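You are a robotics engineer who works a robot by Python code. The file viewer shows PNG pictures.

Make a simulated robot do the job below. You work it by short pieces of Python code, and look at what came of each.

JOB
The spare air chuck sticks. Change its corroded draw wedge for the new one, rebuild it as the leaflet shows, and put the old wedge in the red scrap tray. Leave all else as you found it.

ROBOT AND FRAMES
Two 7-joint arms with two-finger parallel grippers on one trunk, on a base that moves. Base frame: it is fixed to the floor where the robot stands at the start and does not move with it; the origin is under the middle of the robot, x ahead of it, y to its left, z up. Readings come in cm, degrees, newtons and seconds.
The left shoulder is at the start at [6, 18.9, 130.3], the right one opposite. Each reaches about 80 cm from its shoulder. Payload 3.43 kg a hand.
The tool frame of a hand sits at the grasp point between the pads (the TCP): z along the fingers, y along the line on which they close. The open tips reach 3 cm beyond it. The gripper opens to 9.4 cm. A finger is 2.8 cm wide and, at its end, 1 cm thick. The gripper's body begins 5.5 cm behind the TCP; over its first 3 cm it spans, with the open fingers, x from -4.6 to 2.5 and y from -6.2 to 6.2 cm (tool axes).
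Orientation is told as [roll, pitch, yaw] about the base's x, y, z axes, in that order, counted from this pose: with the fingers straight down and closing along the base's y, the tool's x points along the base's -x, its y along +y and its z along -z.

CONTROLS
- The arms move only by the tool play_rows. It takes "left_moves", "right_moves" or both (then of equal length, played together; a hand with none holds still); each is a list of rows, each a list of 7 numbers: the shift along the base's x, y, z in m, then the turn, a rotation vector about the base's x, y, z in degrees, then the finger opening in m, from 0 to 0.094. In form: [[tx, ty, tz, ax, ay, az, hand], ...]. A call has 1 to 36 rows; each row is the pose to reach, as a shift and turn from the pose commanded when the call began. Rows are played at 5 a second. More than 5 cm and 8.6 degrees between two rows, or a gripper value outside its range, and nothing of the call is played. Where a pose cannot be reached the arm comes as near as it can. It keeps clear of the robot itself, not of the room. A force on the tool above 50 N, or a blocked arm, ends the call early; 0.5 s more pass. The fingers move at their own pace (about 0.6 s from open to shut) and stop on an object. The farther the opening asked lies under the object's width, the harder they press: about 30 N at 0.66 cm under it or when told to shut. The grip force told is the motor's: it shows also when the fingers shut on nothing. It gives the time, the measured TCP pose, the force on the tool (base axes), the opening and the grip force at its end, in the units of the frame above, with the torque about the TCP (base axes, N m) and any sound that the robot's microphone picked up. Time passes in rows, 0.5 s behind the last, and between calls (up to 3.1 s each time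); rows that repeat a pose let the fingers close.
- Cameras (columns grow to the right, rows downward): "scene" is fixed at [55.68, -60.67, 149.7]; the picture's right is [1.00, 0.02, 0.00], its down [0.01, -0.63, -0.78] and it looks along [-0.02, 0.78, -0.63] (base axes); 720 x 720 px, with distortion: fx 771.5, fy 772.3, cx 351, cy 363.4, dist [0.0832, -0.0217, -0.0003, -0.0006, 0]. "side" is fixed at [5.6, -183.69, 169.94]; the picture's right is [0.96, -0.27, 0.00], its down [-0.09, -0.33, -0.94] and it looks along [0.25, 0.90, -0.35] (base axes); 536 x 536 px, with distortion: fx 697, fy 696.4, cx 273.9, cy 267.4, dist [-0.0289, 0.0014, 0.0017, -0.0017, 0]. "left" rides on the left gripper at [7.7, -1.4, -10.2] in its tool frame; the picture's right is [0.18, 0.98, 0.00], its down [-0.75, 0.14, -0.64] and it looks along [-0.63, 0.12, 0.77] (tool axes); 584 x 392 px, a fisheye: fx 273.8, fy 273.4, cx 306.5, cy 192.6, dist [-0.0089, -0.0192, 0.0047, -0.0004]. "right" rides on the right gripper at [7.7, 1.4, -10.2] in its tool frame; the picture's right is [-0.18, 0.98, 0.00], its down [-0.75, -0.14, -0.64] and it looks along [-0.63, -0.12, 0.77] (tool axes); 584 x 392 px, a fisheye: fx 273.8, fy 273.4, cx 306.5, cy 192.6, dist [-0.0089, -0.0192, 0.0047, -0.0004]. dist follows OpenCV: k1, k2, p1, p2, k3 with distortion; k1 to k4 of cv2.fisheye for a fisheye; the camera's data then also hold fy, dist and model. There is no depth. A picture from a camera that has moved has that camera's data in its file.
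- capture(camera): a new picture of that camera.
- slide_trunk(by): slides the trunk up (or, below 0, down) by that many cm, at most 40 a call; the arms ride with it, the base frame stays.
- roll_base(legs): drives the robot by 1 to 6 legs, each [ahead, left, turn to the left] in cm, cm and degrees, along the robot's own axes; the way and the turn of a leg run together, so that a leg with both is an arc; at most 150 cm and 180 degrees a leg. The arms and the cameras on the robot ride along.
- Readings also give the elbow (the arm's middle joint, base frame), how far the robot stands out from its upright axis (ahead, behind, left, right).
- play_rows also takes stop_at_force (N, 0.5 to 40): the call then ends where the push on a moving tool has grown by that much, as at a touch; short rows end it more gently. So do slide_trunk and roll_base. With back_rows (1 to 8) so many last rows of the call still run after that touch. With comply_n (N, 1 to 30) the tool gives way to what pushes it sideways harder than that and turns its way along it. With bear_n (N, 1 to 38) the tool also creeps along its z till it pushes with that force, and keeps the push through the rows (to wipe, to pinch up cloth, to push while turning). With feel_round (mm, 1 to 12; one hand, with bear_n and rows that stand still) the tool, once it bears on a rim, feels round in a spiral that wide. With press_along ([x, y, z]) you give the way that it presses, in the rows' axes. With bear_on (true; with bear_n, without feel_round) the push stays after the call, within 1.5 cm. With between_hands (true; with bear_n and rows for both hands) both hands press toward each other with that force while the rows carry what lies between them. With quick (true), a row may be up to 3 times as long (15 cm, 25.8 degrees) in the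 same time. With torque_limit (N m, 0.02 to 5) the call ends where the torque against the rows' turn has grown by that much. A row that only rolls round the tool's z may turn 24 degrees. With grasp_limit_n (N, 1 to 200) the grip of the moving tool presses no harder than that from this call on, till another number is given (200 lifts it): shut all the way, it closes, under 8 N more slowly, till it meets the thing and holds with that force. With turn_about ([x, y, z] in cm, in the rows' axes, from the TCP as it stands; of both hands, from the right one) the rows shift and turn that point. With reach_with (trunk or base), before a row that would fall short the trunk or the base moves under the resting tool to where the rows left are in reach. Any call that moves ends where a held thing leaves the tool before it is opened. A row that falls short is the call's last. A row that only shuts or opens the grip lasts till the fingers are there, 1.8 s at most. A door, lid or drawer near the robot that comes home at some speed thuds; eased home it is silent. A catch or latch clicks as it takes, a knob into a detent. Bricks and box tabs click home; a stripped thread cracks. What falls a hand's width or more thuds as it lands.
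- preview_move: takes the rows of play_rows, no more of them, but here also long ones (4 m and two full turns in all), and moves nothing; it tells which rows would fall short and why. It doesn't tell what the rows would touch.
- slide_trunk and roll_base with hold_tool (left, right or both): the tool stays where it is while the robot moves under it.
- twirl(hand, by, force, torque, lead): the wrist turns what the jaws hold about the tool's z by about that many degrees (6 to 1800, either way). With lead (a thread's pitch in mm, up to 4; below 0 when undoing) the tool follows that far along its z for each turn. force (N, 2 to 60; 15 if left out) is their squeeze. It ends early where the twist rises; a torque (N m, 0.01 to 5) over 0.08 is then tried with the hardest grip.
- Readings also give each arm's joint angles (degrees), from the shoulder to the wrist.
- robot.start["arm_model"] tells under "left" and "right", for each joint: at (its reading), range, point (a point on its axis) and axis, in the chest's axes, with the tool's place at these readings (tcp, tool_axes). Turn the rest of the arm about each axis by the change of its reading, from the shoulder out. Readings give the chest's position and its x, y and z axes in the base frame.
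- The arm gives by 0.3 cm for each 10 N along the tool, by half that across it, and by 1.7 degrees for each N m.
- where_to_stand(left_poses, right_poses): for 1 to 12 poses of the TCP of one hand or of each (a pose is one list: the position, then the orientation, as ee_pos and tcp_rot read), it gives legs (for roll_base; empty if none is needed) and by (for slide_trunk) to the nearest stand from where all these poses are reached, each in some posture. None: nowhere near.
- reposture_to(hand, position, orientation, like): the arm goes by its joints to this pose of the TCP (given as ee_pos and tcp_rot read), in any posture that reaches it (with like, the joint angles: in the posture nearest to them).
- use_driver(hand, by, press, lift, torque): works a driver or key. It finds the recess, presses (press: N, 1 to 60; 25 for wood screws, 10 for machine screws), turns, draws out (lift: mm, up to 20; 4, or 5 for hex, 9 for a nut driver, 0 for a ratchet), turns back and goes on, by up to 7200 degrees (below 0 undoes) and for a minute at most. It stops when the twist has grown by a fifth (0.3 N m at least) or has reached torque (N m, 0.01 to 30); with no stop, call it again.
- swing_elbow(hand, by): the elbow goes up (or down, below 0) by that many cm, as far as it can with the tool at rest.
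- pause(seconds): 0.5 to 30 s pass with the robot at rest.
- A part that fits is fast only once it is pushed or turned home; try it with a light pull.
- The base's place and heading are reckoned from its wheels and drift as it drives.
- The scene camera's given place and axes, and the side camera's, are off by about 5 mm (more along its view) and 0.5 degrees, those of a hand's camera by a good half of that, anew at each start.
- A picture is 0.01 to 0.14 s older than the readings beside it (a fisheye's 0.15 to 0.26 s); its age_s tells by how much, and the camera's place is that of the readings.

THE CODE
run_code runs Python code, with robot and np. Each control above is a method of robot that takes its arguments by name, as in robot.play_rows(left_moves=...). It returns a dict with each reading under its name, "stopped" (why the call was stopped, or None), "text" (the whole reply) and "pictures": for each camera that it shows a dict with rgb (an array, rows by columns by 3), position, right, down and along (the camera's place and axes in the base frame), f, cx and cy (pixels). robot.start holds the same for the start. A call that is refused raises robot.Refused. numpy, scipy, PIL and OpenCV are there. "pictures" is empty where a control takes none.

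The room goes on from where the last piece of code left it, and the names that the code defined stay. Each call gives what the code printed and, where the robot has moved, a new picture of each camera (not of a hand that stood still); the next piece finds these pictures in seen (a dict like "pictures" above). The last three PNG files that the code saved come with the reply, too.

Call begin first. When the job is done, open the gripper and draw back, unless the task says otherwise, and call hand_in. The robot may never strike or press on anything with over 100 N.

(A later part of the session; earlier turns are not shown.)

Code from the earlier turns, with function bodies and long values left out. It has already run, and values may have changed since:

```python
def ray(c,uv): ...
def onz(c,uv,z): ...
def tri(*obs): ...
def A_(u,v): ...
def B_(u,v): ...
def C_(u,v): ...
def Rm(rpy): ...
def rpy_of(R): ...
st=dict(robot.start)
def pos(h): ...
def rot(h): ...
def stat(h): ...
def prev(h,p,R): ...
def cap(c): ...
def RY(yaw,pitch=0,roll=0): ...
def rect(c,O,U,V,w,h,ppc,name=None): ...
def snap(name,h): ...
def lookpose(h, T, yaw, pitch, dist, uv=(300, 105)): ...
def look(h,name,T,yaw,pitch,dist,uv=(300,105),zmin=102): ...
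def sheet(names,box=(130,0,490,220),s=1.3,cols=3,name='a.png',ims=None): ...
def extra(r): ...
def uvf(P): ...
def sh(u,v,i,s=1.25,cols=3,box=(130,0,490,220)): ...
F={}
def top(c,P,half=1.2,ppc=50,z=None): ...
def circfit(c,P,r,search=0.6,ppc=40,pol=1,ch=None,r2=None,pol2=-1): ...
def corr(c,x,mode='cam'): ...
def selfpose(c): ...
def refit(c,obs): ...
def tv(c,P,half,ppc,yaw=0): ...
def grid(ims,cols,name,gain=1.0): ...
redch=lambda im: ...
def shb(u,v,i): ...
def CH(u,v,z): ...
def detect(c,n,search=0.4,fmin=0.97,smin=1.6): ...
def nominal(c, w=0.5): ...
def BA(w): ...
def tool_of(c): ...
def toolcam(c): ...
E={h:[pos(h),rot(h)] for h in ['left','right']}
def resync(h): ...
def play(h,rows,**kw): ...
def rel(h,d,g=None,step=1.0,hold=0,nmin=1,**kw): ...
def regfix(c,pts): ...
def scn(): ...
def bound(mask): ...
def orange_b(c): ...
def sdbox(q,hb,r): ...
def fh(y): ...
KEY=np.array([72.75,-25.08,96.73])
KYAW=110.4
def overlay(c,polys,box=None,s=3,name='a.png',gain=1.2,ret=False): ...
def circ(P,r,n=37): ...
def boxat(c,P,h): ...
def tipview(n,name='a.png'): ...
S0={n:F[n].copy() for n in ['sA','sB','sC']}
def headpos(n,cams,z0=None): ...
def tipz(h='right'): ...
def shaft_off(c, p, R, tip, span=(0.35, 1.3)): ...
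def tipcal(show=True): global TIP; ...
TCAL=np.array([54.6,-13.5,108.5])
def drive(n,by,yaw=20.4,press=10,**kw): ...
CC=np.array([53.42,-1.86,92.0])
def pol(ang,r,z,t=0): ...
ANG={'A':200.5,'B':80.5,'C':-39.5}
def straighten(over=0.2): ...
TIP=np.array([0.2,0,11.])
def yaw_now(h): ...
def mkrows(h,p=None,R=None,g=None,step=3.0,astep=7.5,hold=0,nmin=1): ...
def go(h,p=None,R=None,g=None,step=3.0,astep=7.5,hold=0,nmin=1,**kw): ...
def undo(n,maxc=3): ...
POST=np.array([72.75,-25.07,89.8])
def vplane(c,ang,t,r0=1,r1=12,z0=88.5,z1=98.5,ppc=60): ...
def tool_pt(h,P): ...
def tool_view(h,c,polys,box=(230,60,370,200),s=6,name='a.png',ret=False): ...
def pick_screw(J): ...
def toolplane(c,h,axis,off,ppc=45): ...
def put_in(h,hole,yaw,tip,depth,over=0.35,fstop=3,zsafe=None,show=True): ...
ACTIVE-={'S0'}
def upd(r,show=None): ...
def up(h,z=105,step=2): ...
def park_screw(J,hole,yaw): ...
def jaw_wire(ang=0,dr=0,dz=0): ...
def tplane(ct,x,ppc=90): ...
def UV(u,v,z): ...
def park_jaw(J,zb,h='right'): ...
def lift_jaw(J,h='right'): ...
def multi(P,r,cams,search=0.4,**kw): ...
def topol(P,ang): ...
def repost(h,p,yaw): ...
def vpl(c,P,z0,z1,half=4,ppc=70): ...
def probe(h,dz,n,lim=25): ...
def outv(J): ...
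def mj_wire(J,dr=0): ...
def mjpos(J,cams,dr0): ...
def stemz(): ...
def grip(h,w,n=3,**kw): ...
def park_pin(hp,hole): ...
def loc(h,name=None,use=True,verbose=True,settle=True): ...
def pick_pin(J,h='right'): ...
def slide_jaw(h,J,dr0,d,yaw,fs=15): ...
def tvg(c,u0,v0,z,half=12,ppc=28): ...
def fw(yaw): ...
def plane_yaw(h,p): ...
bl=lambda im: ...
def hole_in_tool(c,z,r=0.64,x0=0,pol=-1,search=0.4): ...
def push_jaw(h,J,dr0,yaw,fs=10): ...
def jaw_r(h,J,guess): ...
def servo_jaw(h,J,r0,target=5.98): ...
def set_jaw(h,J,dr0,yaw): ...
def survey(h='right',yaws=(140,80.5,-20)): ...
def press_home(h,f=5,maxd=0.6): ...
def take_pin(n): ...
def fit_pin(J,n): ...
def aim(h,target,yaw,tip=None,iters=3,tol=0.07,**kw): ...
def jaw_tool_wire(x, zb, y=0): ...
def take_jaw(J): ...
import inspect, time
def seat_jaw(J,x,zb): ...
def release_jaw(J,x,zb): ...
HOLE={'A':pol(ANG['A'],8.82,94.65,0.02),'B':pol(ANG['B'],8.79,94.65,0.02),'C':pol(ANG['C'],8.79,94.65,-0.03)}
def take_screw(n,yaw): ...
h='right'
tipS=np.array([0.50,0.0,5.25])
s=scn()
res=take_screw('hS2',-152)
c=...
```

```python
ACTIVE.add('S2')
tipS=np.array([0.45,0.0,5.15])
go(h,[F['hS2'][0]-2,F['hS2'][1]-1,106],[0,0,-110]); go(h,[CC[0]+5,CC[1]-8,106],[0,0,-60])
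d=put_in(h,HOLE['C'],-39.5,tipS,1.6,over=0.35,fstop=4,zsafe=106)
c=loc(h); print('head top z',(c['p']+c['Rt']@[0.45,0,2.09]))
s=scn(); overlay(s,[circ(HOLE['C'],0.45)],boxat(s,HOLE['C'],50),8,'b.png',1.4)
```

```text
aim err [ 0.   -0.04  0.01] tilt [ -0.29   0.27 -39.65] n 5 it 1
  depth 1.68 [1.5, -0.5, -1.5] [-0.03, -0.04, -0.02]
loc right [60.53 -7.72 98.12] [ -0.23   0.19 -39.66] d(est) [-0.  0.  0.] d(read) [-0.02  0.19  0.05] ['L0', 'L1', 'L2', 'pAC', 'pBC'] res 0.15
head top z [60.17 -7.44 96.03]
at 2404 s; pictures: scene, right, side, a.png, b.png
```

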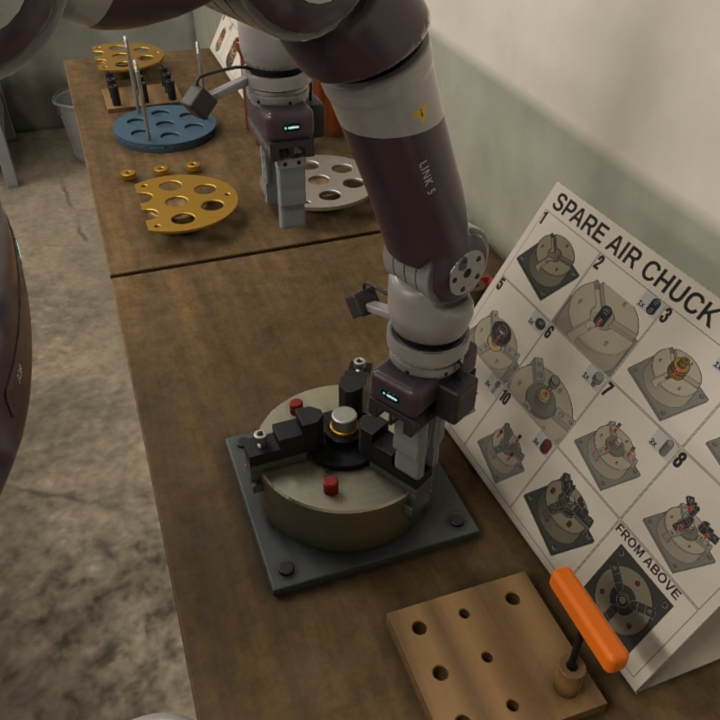

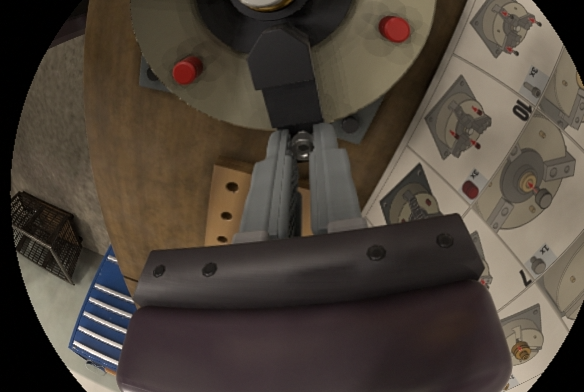

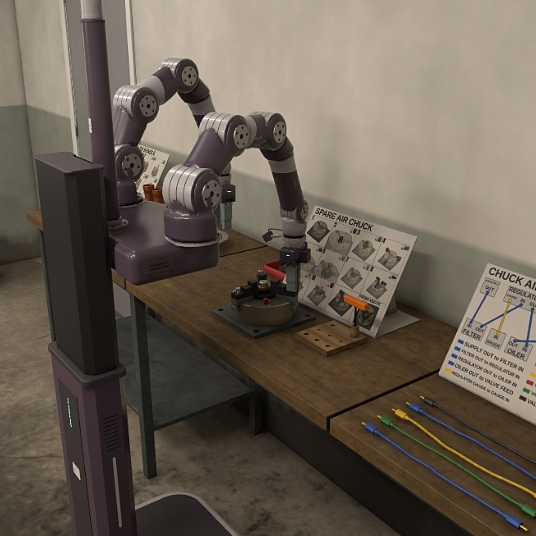

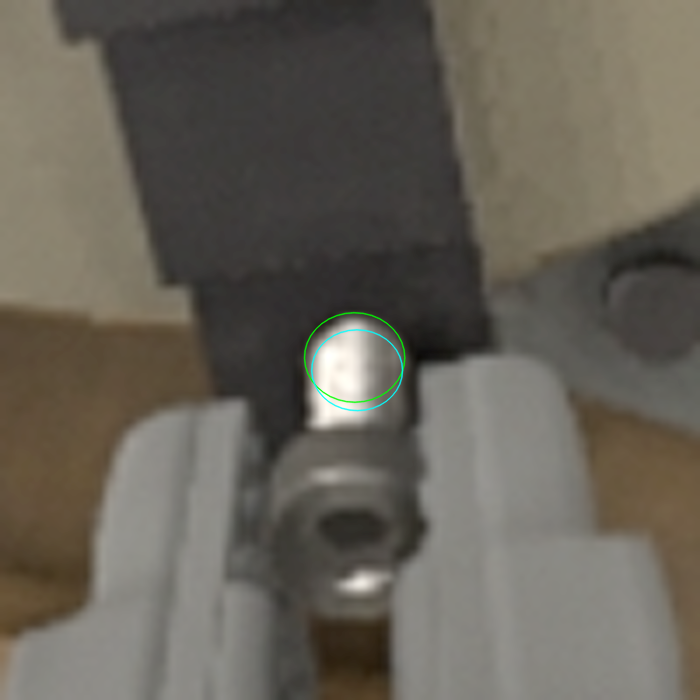

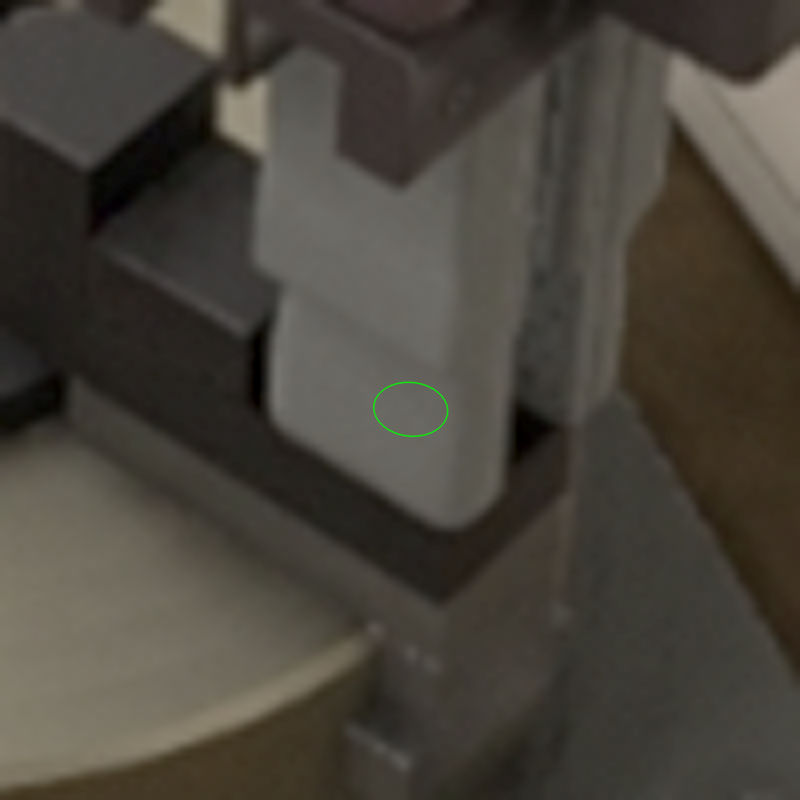

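```python
grip(h,2.8); resync(h); rel(h,[0,0,4],step=1); c=loc(h); up(h,105)
cams=survey(yaws=(-20,80.5,140))
for J in 'ABC':
    n='s'+J; F[n]=HOLE[J]+[0,0,1.43]
    Q,e=multi(F[n],0.64,cams,r2=0.28); print(J,Q,e, None if Q is None else topol(Q,ANG[J]))
    if Q is not None: F[n]=Q
print(KEY,KYAW,POST,TIP,TCAL)
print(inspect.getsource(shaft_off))
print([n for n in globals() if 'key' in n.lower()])
KC=[]
go(h,[CC[0]+5,CC[1]-8,107],[0,0,110.4],g=5)
go(h,KEY+[0,0,8],[0,0,110.4]); KC.append(loc(h))
s=scn()
kw_=[KEY+fw(110.4)*np.array([[-4.15],[4.15]])+[0,0,1.0], np.array([POST,KEY])]
overlay(KC[0],kw_,(180,0,430,260),4,'a.png'); overlay(s,kw_,boxat(s,KEY-[0,0,3],90),5,'b.png')
```

```text
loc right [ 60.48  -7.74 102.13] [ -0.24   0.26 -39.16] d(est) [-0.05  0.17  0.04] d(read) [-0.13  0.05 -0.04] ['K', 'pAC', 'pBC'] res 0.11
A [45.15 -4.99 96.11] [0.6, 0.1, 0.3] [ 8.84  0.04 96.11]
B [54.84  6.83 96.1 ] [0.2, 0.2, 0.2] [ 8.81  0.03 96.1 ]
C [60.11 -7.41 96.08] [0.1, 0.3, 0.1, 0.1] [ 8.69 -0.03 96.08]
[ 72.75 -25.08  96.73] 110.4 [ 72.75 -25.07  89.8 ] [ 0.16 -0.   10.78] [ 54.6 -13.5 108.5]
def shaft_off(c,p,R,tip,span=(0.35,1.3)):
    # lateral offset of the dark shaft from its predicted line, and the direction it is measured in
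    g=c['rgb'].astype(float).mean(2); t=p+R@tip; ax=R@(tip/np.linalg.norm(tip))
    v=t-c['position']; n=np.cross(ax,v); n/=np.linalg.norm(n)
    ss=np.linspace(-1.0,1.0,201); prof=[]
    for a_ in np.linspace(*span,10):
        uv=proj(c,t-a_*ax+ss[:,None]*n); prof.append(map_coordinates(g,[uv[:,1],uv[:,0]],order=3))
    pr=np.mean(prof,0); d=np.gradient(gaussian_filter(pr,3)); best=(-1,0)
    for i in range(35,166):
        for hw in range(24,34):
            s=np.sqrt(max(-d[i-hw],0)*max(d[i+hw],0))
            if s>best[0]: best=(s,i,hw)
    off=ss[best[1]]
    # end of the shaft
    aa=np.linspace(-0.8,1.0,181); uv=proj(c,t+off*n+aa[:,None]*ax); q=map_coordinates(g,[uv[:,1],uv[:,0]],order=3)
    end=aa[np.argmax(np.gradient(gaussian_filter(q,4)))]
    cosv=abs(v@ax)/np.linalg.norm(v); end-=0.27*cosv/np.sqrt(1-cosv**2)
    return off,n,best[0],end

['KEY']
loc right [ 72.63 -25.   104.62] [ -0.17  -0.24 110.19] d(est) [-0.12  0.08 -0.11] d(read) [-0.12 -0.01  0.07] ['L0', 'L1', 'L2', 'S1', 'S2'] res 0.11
at 2421 s; pictures: scene, right, side, a.png, b.png
```

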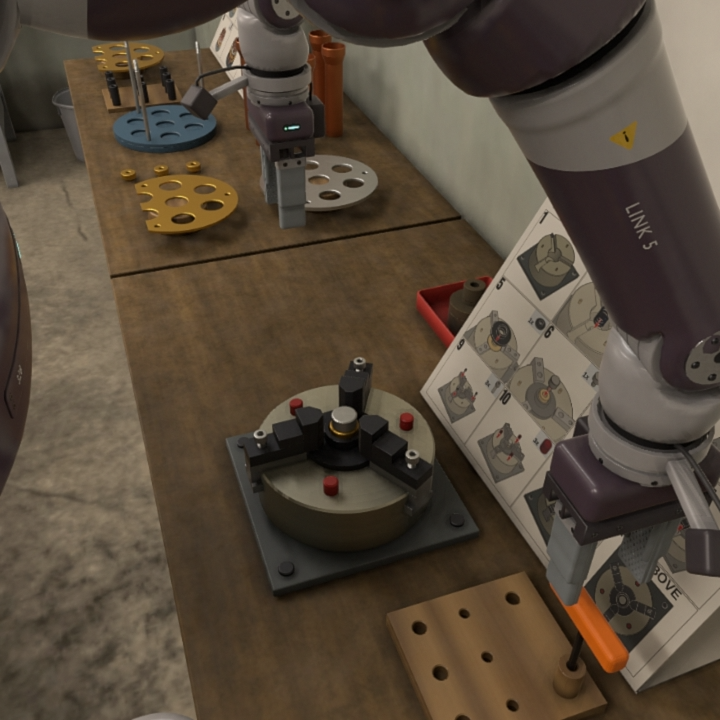

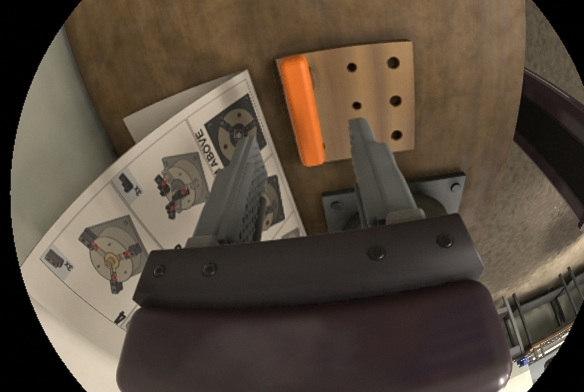

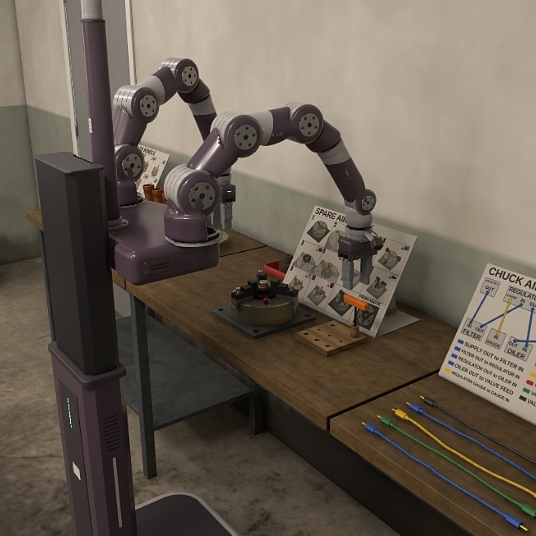

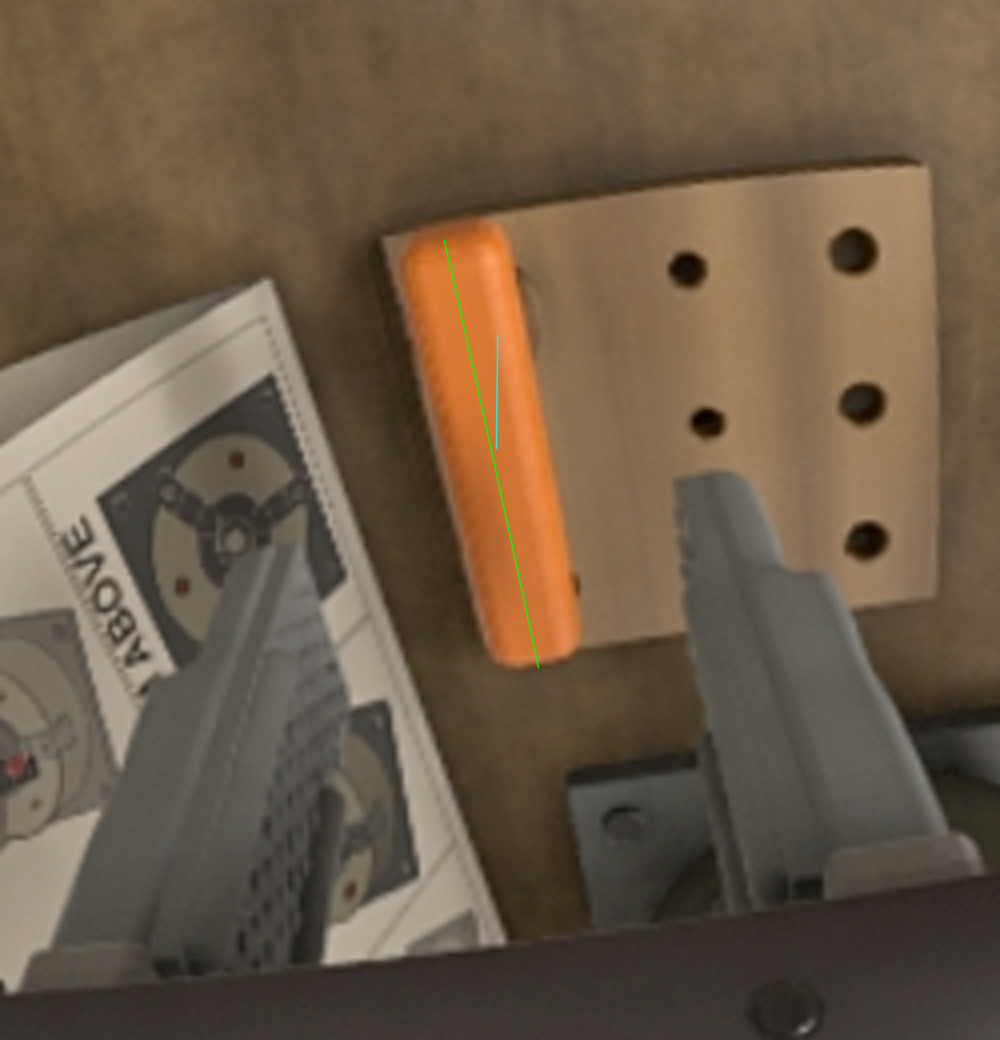

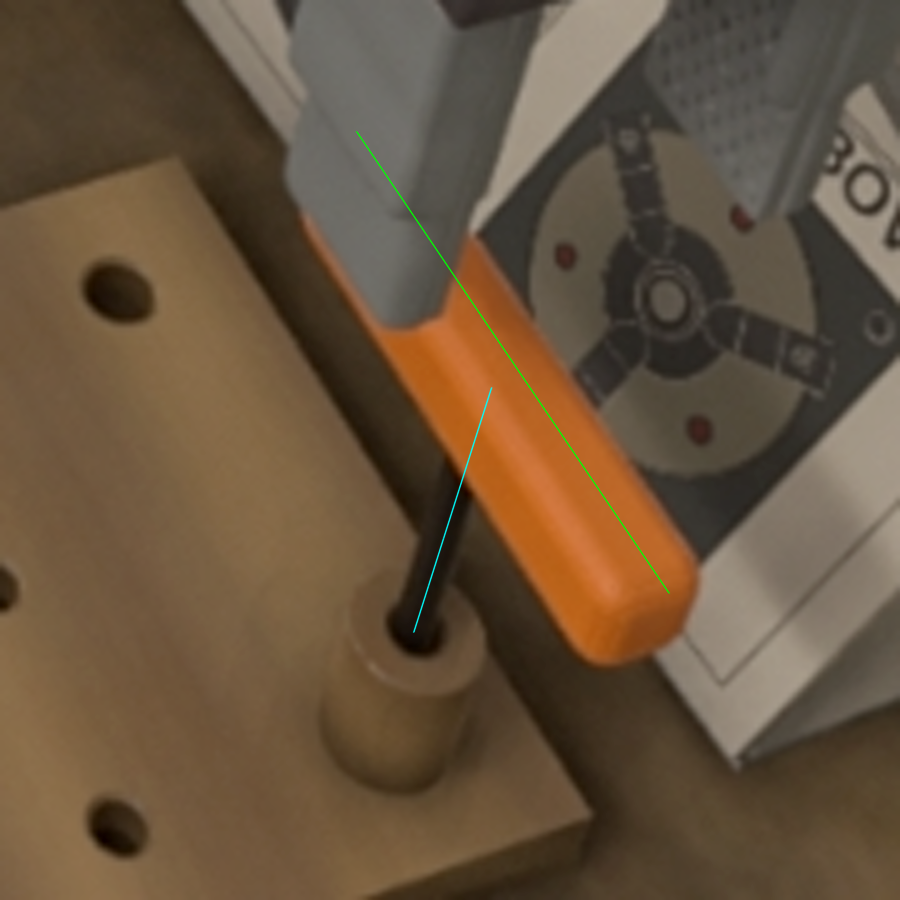

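```python
print(st['turned'])
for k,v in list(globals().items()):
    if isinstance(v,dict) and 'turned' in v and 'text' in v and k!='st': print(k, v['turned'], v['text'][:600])
KEY1=KEY-fw(110.4)*0.08+fw(20.4)*0.03
c=aim(h,KEY1+[0,0,2.5],110.4,step=1.5,stop_at_force=5,iters=4)
overlay(c,kw_,(180,0,430,260),4,'a.png')
r=rel(h,[0,0,KEY1[2]-0.4-E[h][0][2]],step=0.7,stop_at_force=5); c=loc(h)
print(st['right_force'])
r=play(h,[[0,0,0,0,0,0,0]]*3,grasp_limit_n=200) if False else None
grip(h,0); stat(h); c=loc(h); KG=(c['p'].copy(),c['Rt'].copy())
print('key in tool',(KEY1-c['p'])@c['Rt'],'post',(POST-c['p'])@c['Rt'])
```

```text
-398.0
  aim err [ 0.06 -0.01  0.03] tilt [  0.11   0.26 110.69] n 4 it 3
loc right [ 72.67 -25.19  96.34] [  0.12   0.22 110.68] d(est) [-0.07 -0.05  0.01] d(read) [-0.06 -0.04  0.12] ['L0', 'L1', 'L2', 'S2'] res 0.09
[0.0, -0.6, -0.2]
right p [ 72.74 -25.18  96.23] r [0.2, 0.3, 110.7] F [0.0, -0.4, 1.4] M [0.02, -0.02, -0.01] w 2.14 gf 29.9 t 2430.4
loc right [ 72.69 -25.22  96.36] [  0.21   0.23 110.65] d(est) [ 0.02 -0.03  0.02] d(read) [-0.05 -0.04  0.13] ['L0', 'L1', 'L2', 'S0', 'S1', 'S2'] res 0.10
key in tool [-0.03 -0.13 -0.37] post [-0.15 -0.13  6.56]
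at 2431 s; pictures: scene, right, side, a.png
```

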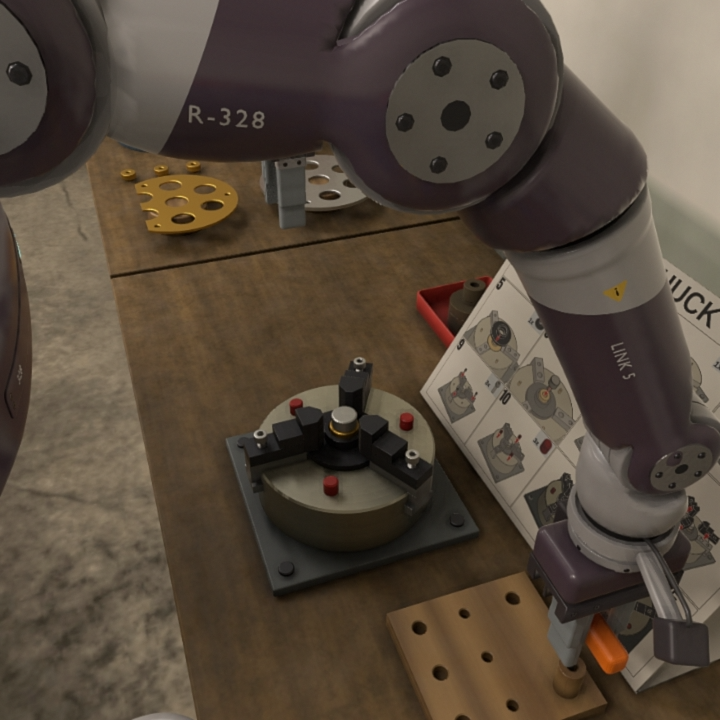

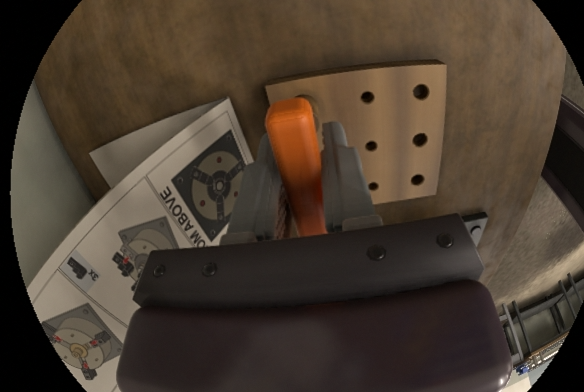

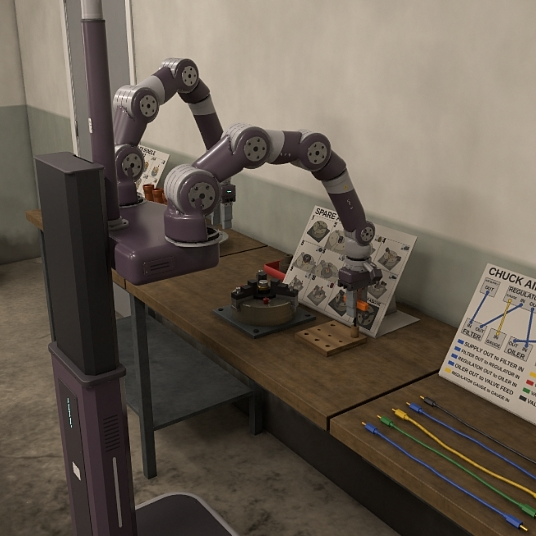

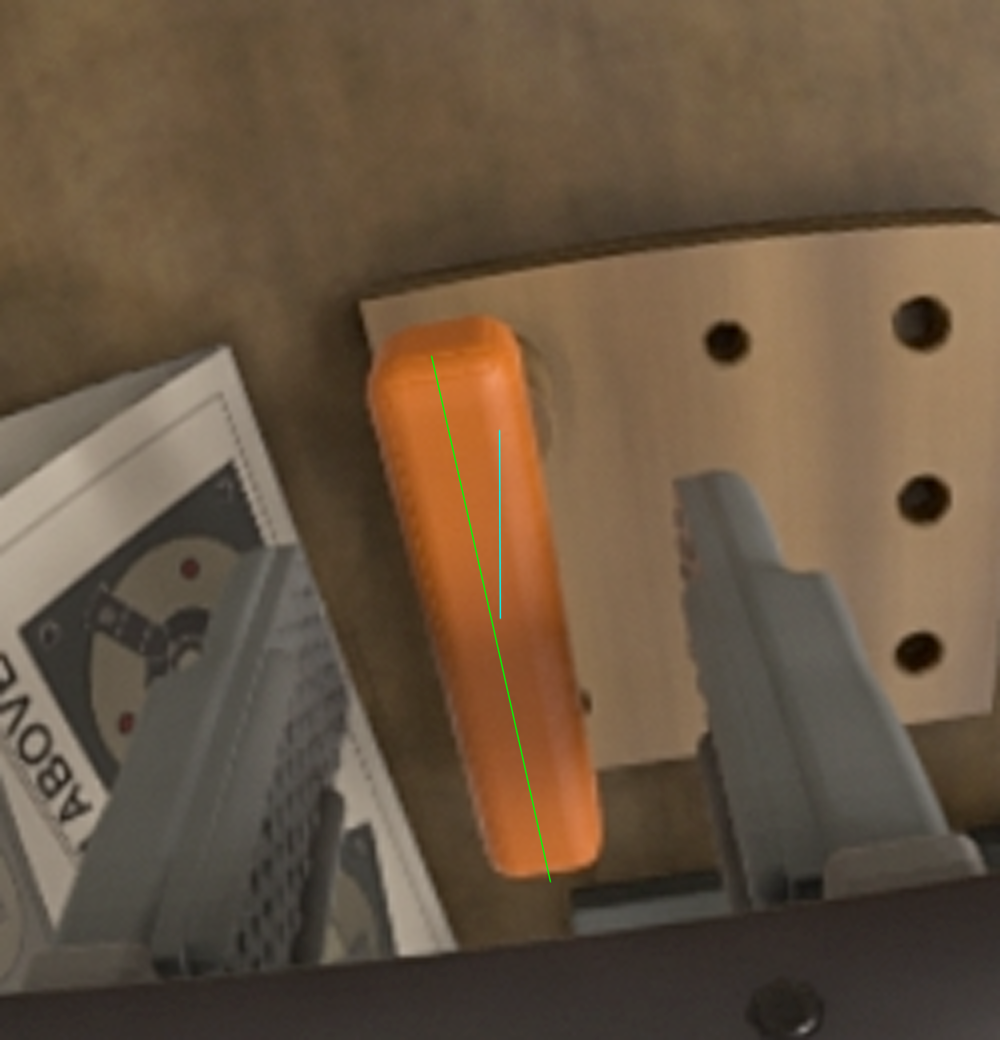

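```python
r=rel(h,[0,0,5],step=0.5,stop_at_force=8); stat(h)
if not r['stopped']:
    up(h,110.5)
    TIP=np.array([-0.15,0,10.63])
    go(h,[TCAL[0],TCAL[1],110.5],[0,0,110.4])
    tipcal(); tipcal()
```

```text
right p [ 72.8  -25.21 101.3 ] r [0.2, 0.3, 110.7] F [0.1, -0.7, 0.1] M [-0.01, 0.02, -0.01] w 2.14 gf 29.7 t 2433.4
  yaw 110.4 off 0.09 q 3.94 end -0.09 n 3
  yaw 20.4 off 0.04 q 4.14 end 0.03 n 10
TIP [-0.16 -0.1  10.63]
  yaw 110.4 off -0.01 q 4.09 end -0.13 n 3
  yaw 20.4 off -0.01 q 4.18 end -0.06 n 10
TIP [-0.15 -0.09 10.63]
at 2449 s; pictures: scene, right, side, b.png
```

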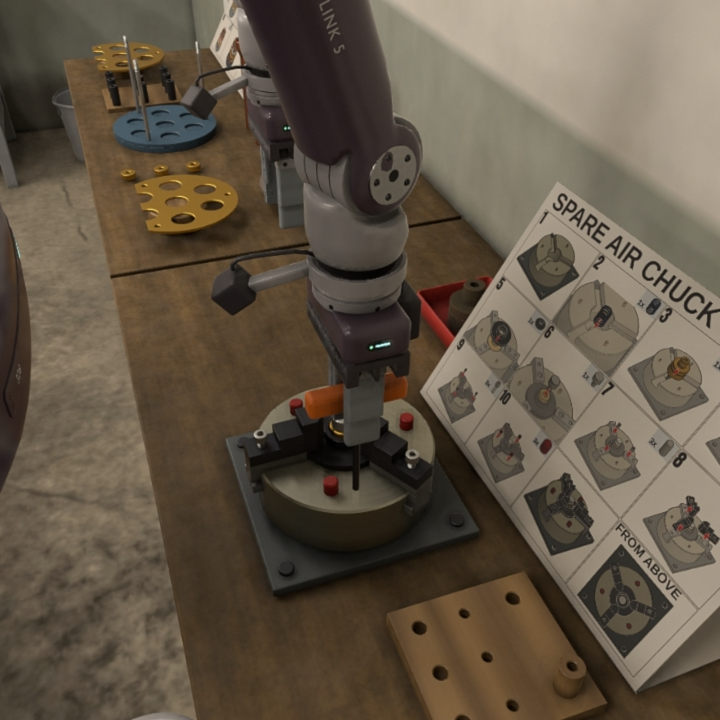

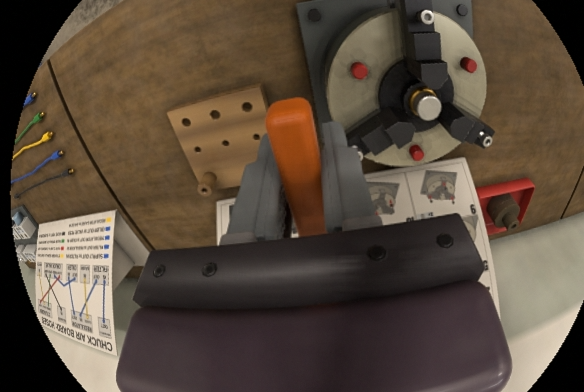

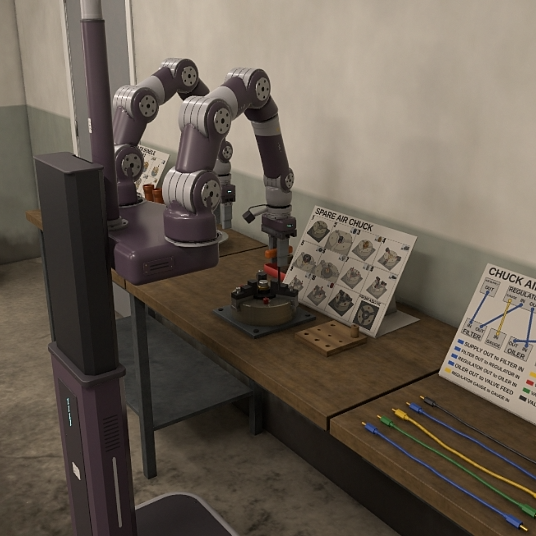

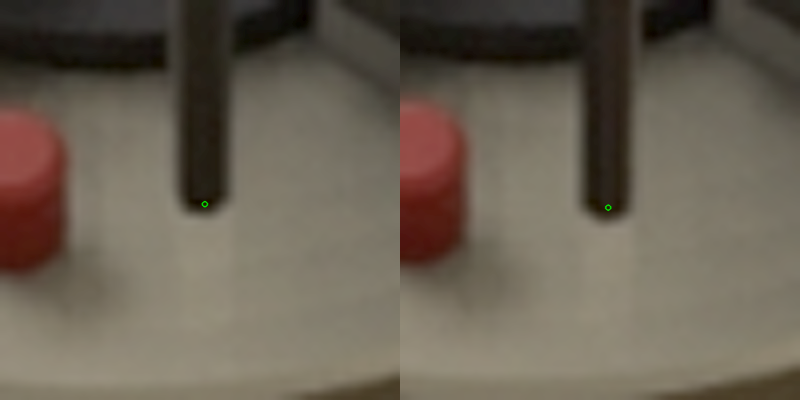

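```python
TIP[2]=10.58
t0=time.time()
r,c1=drive('sA',2200)
print(r['text'][:1500]); print(time.time()-t0)
def headview(n,c1):
    s=scn(); z=headpos(n,[c1,s])
    grid([overlay(k,[circ(S0[n],0.65),circ(z,0.65)],boxat(k,S0[n],30),8,None,1.4,True) for k in (c1,s)],2,'a.png'); return z
zA=headview('sA',c1)
```

```text
aim err [ 0.05  0.   -0.11] tilt [ 0.22 -0.48 20.24] n 8 it 1
  > turned: 383.0
right p [ 45.11  -5.07 106.78] r [0.3, 0.6, -71.1] F [0.9, -0.5, -0.8] M [0.02, 0.0, 0.02] w 2.14 gf 29.7 t 2510.2
clock: 2510.2
left_ee_pos: [45.94, 20.53, 109.95]
left_tcp_rot: [-0.2, -0.1, 20.7]
left_force: [-0.2, -0.5, 0.1]
left_moment: [0.07, 0.04, 0.0]
left_grip_width: 5.38
left_grip_force: 0.0
left_joint angles: [11.9, 25.6, 28.6, 100.3, 0.3, 25.4, -12.6]
left_elbow: [33.36, 12.47, 153.57]
right_ee_pos: [45.11, -5.07, 106.78]
right_tcp_rot: [0.3, 0.6, -71.1]
right_force: [0.9, -0.5, -0.8]
right_moment: [0.02, 0.0, 0.02]
right_grip_width: 2.14
right_grip_force: 29.7
right_joint angles: [-39.8, 21.9, 40.0, 99.5, 0.8, 17.9, 131.2]
right_elbow: [39.19, -15.74, 152.09]
trunk travel left (down, up): [-89.9, 9.1]
robot x, y, heading: [16.07, -19.46, 21.1]
stands out: [46.7, 26.3, 31.3, 28.0]
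chest position: [16.37, -19.06, 132.67]
chest axes: [[0.9333, 0.3591, -0.0014], [-0.3591, 0.9333, -0.0009], [0.001, 0.0014, 1.0]]
turned: 383.0
115.73286008834839
head sA [45.15 -5.   95.96] d [-0.04 -0.05  0.44] 2 res 0.6
at 2515 s; pictures: scene, right, side, a.png
```

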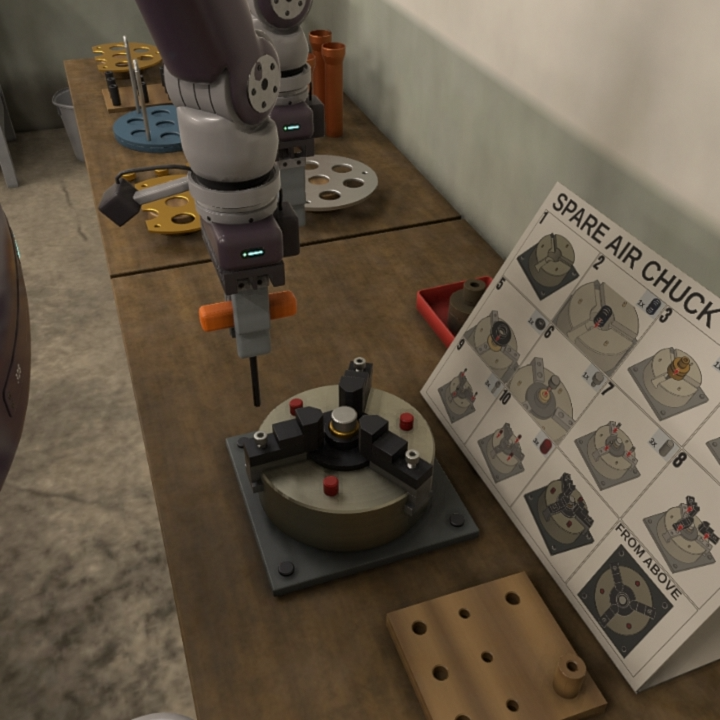

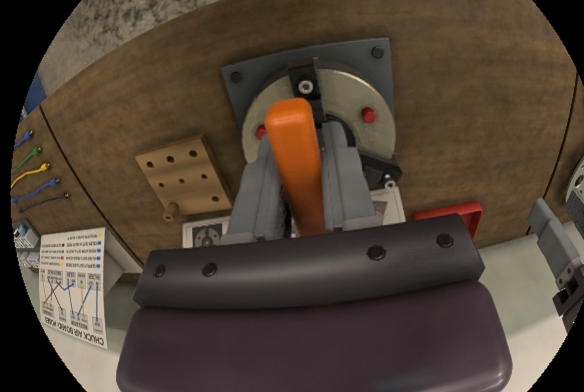

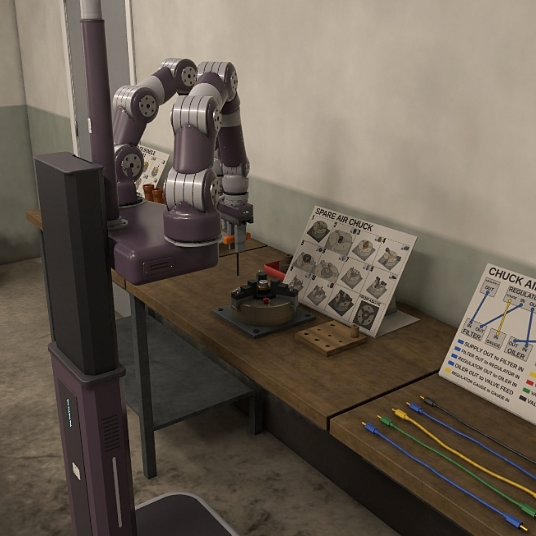

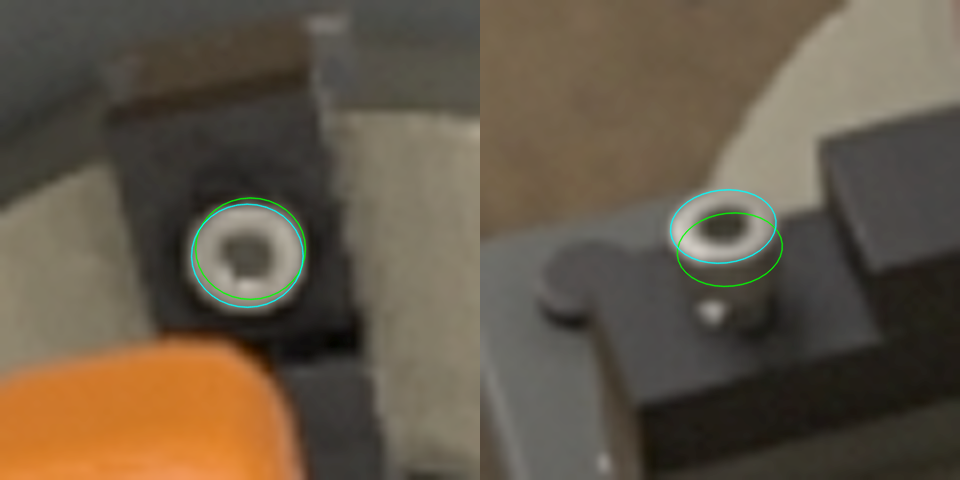

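```python
def drive2(n,by=2200,**kw):
    r,c1=drive(n,by,**kw)
    extra=[l for l in r['text'].split('\n') if not l.startswith(('left_','right_','clock','trunk','robot x','stands','chest'))]
    print(extra, r['stopped'])
    z=headview(n,c1); F[n]=z; print('polar',topol(z,ANG[n[1]]))
    tipcal(); return r
F['sA']=zA
tipcal()
if abs(TIP[0])<0.33: r=drive2('sA')
```

```text
yaw 110.4 off -0.07 q 3.27 end 0.12 n 3
  yaw 20.4 off -0.04 q 4.08 end -0.09 n 10
TIP [-0.14 -0.01 10.58]
  aim err [-0.    0.03 -0.07] tilt [ 0.21  0.08 20.41] n 8 it 2
  > turned: 111.0
right p [ 45.02  -5.06 106.62] r [0.2, 0.7, -80.1] F [-0.3, -0.1, -0.2] M [-0.01, 0.0, -0.04] w 2.14 gf 30.1 t 2574.1
['turned: 111.0'] None
head sA [45.15 -4.99 95.82] d [-0.05 -0.04  0.31] 2 res 0.8
polar [ 8.85  0.04 95.82]
  yaw 110.4 off 0.00 q 4.49 end -0.01 n 3
  yaw 20.4 off 0.00 q 4.42 end -0.02 n 10
TIP [-0.14 -0.01 10.58]
at 2586 s; pictures: scene, right, side, a.png, b.png
```

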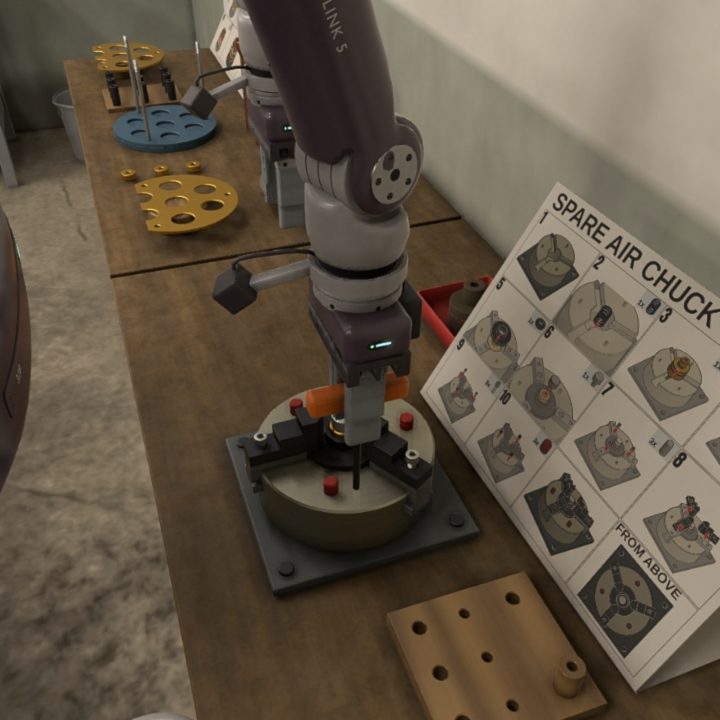

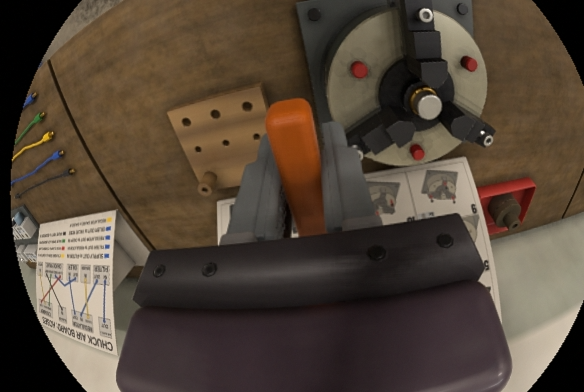

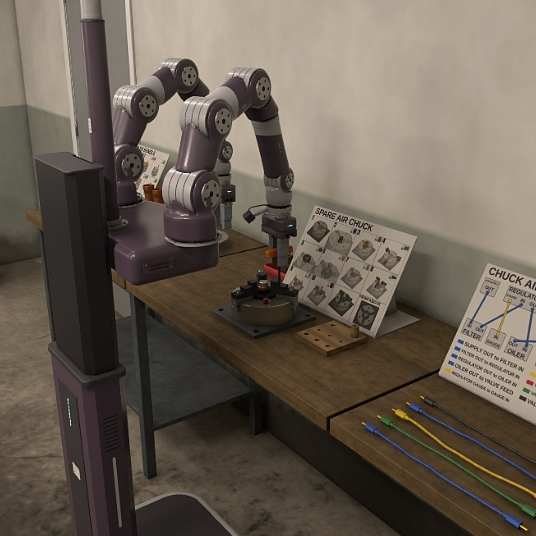

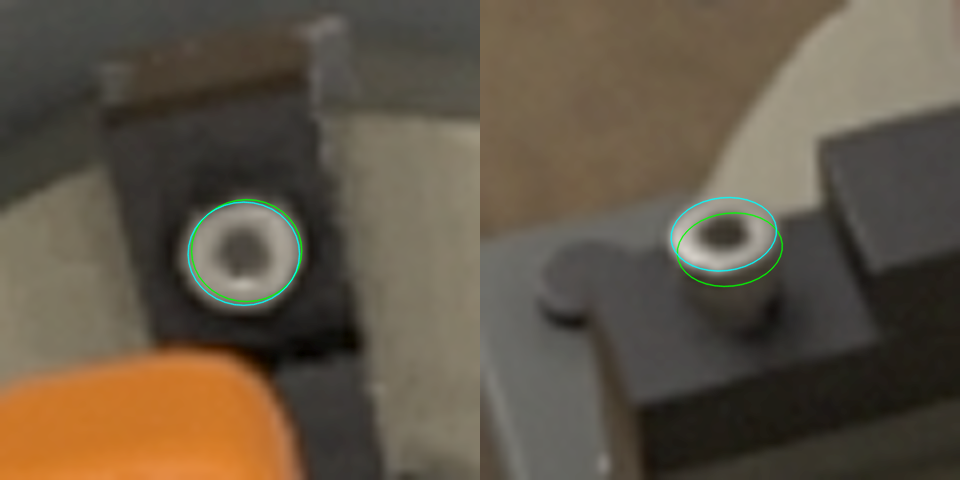

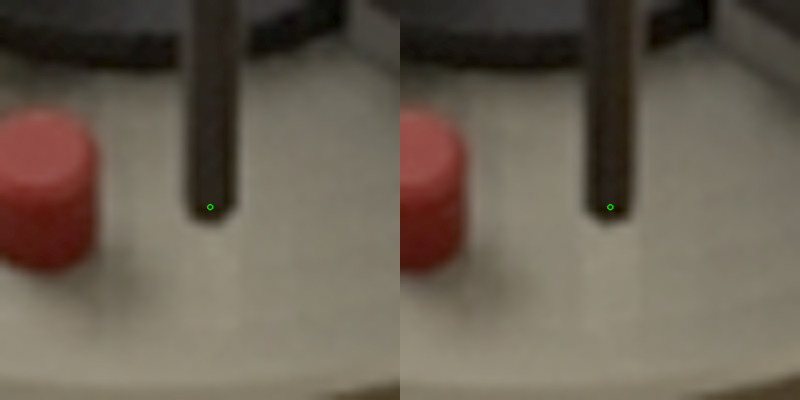

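```python
r=drive2('sA')
```

```text
aim err [-0.01 -0.05 -0.03] tilt [-0.08 -0.01 20.12] n 8 it 1
  > turned: 797.0
right p [ 45.17  -5.25 106.26] r [0.2, 0.5, -71.5] F [-0.6, -0.1, -0.5] M [-0.05, -0.03, -0.03] w 2.14 gf 29.6 t 2645.3
['turned: 797.0'] None
head sA [45.15 -5.02 95.55] d [-0.05 -0.07  0.04] 2 res 0.9
polar [ 8.85  0.07 95.55]
  yaw 110.4 off 0.00 q 3.93 end 0.02 n 3
  yaw 20.4 off -0.07 q 4.03 end -0.09 n 10
TIP [-0.07  0.02 10.58]
at 2657 s; pictures: scene, side, a.png, b.png
```

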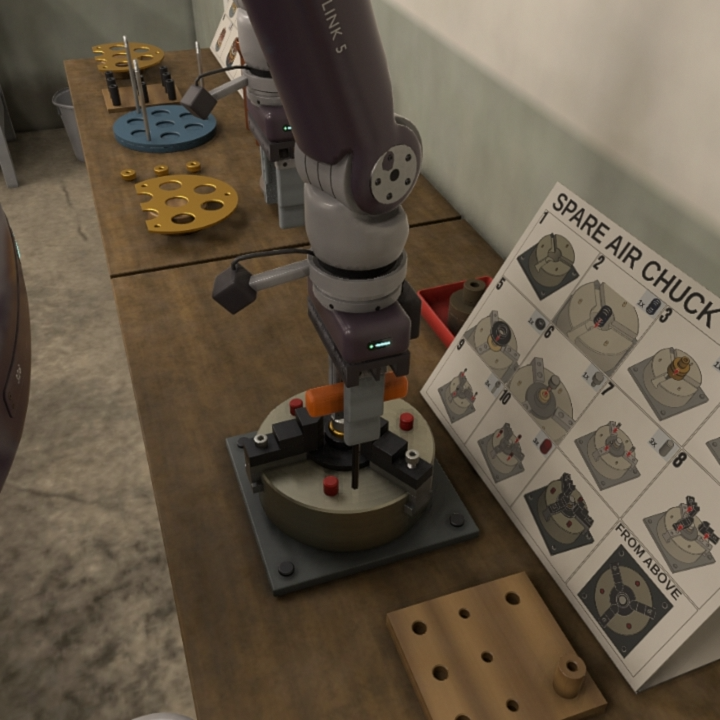

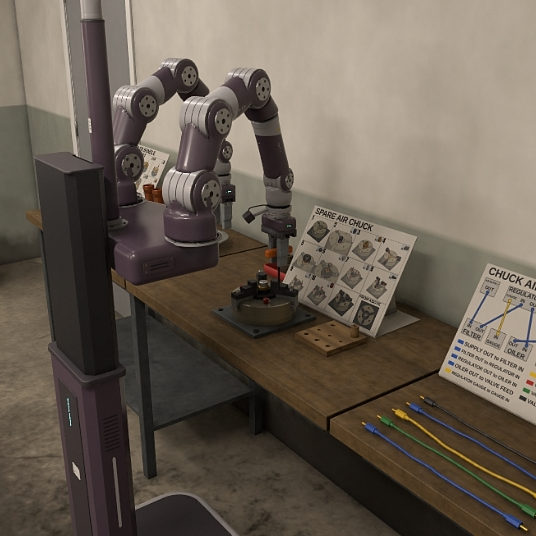

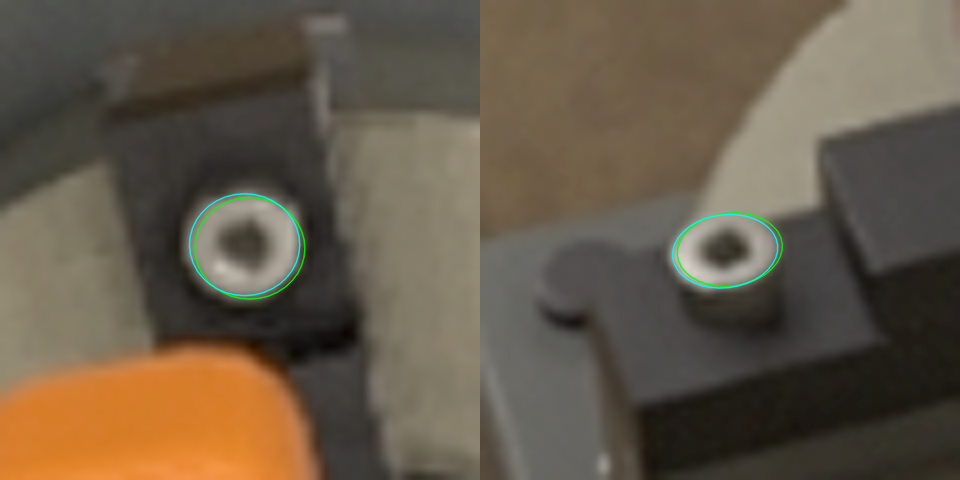

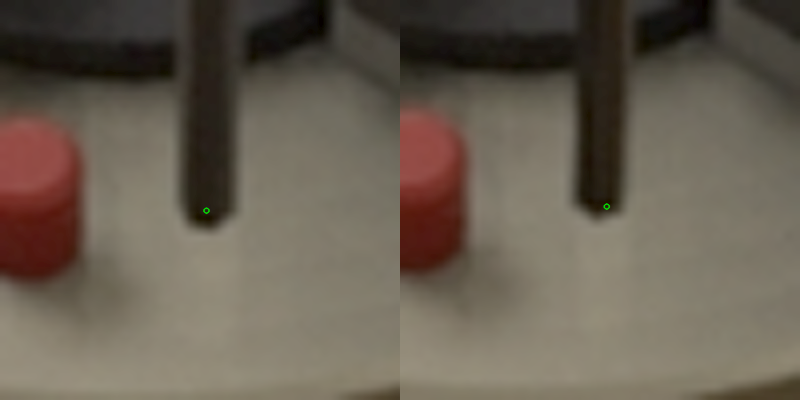

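```python
r=drive2('sA')
```

```text
aim err [ 0.02  0.03 -0.02] tilt [ 0.18 -0.18 20.06] n 8 it 1
  STOP: the twist has grown
  > turned: 131.0
right p [ 45.2   -5.08 105.48] r [-0.6, 0.5, 119.9] F [1.0, 0.0, -0.2] M [-0.06, -0.03, -0.01] w 2.14 gf 30.1 t 2696.1
['turned: 131.0', 'stopped: the twist has grown'] the twist has grown
head sA [45.12 -4.93 95.5 ] d [-0.08  0.02 -0.01] 2 res 1.0
polar [ 8.85 -0.03 95.5 ]
  yaw 110.4 off 0.01 q 3.74 end -0.20 n 3
  yaw 20.4 off 0.04 q 4.16 end -0.10 n 10
TIP [-0.11 -0.01 10.58]
at 2708 s; pictures: scene, side, a.png, b.png
```

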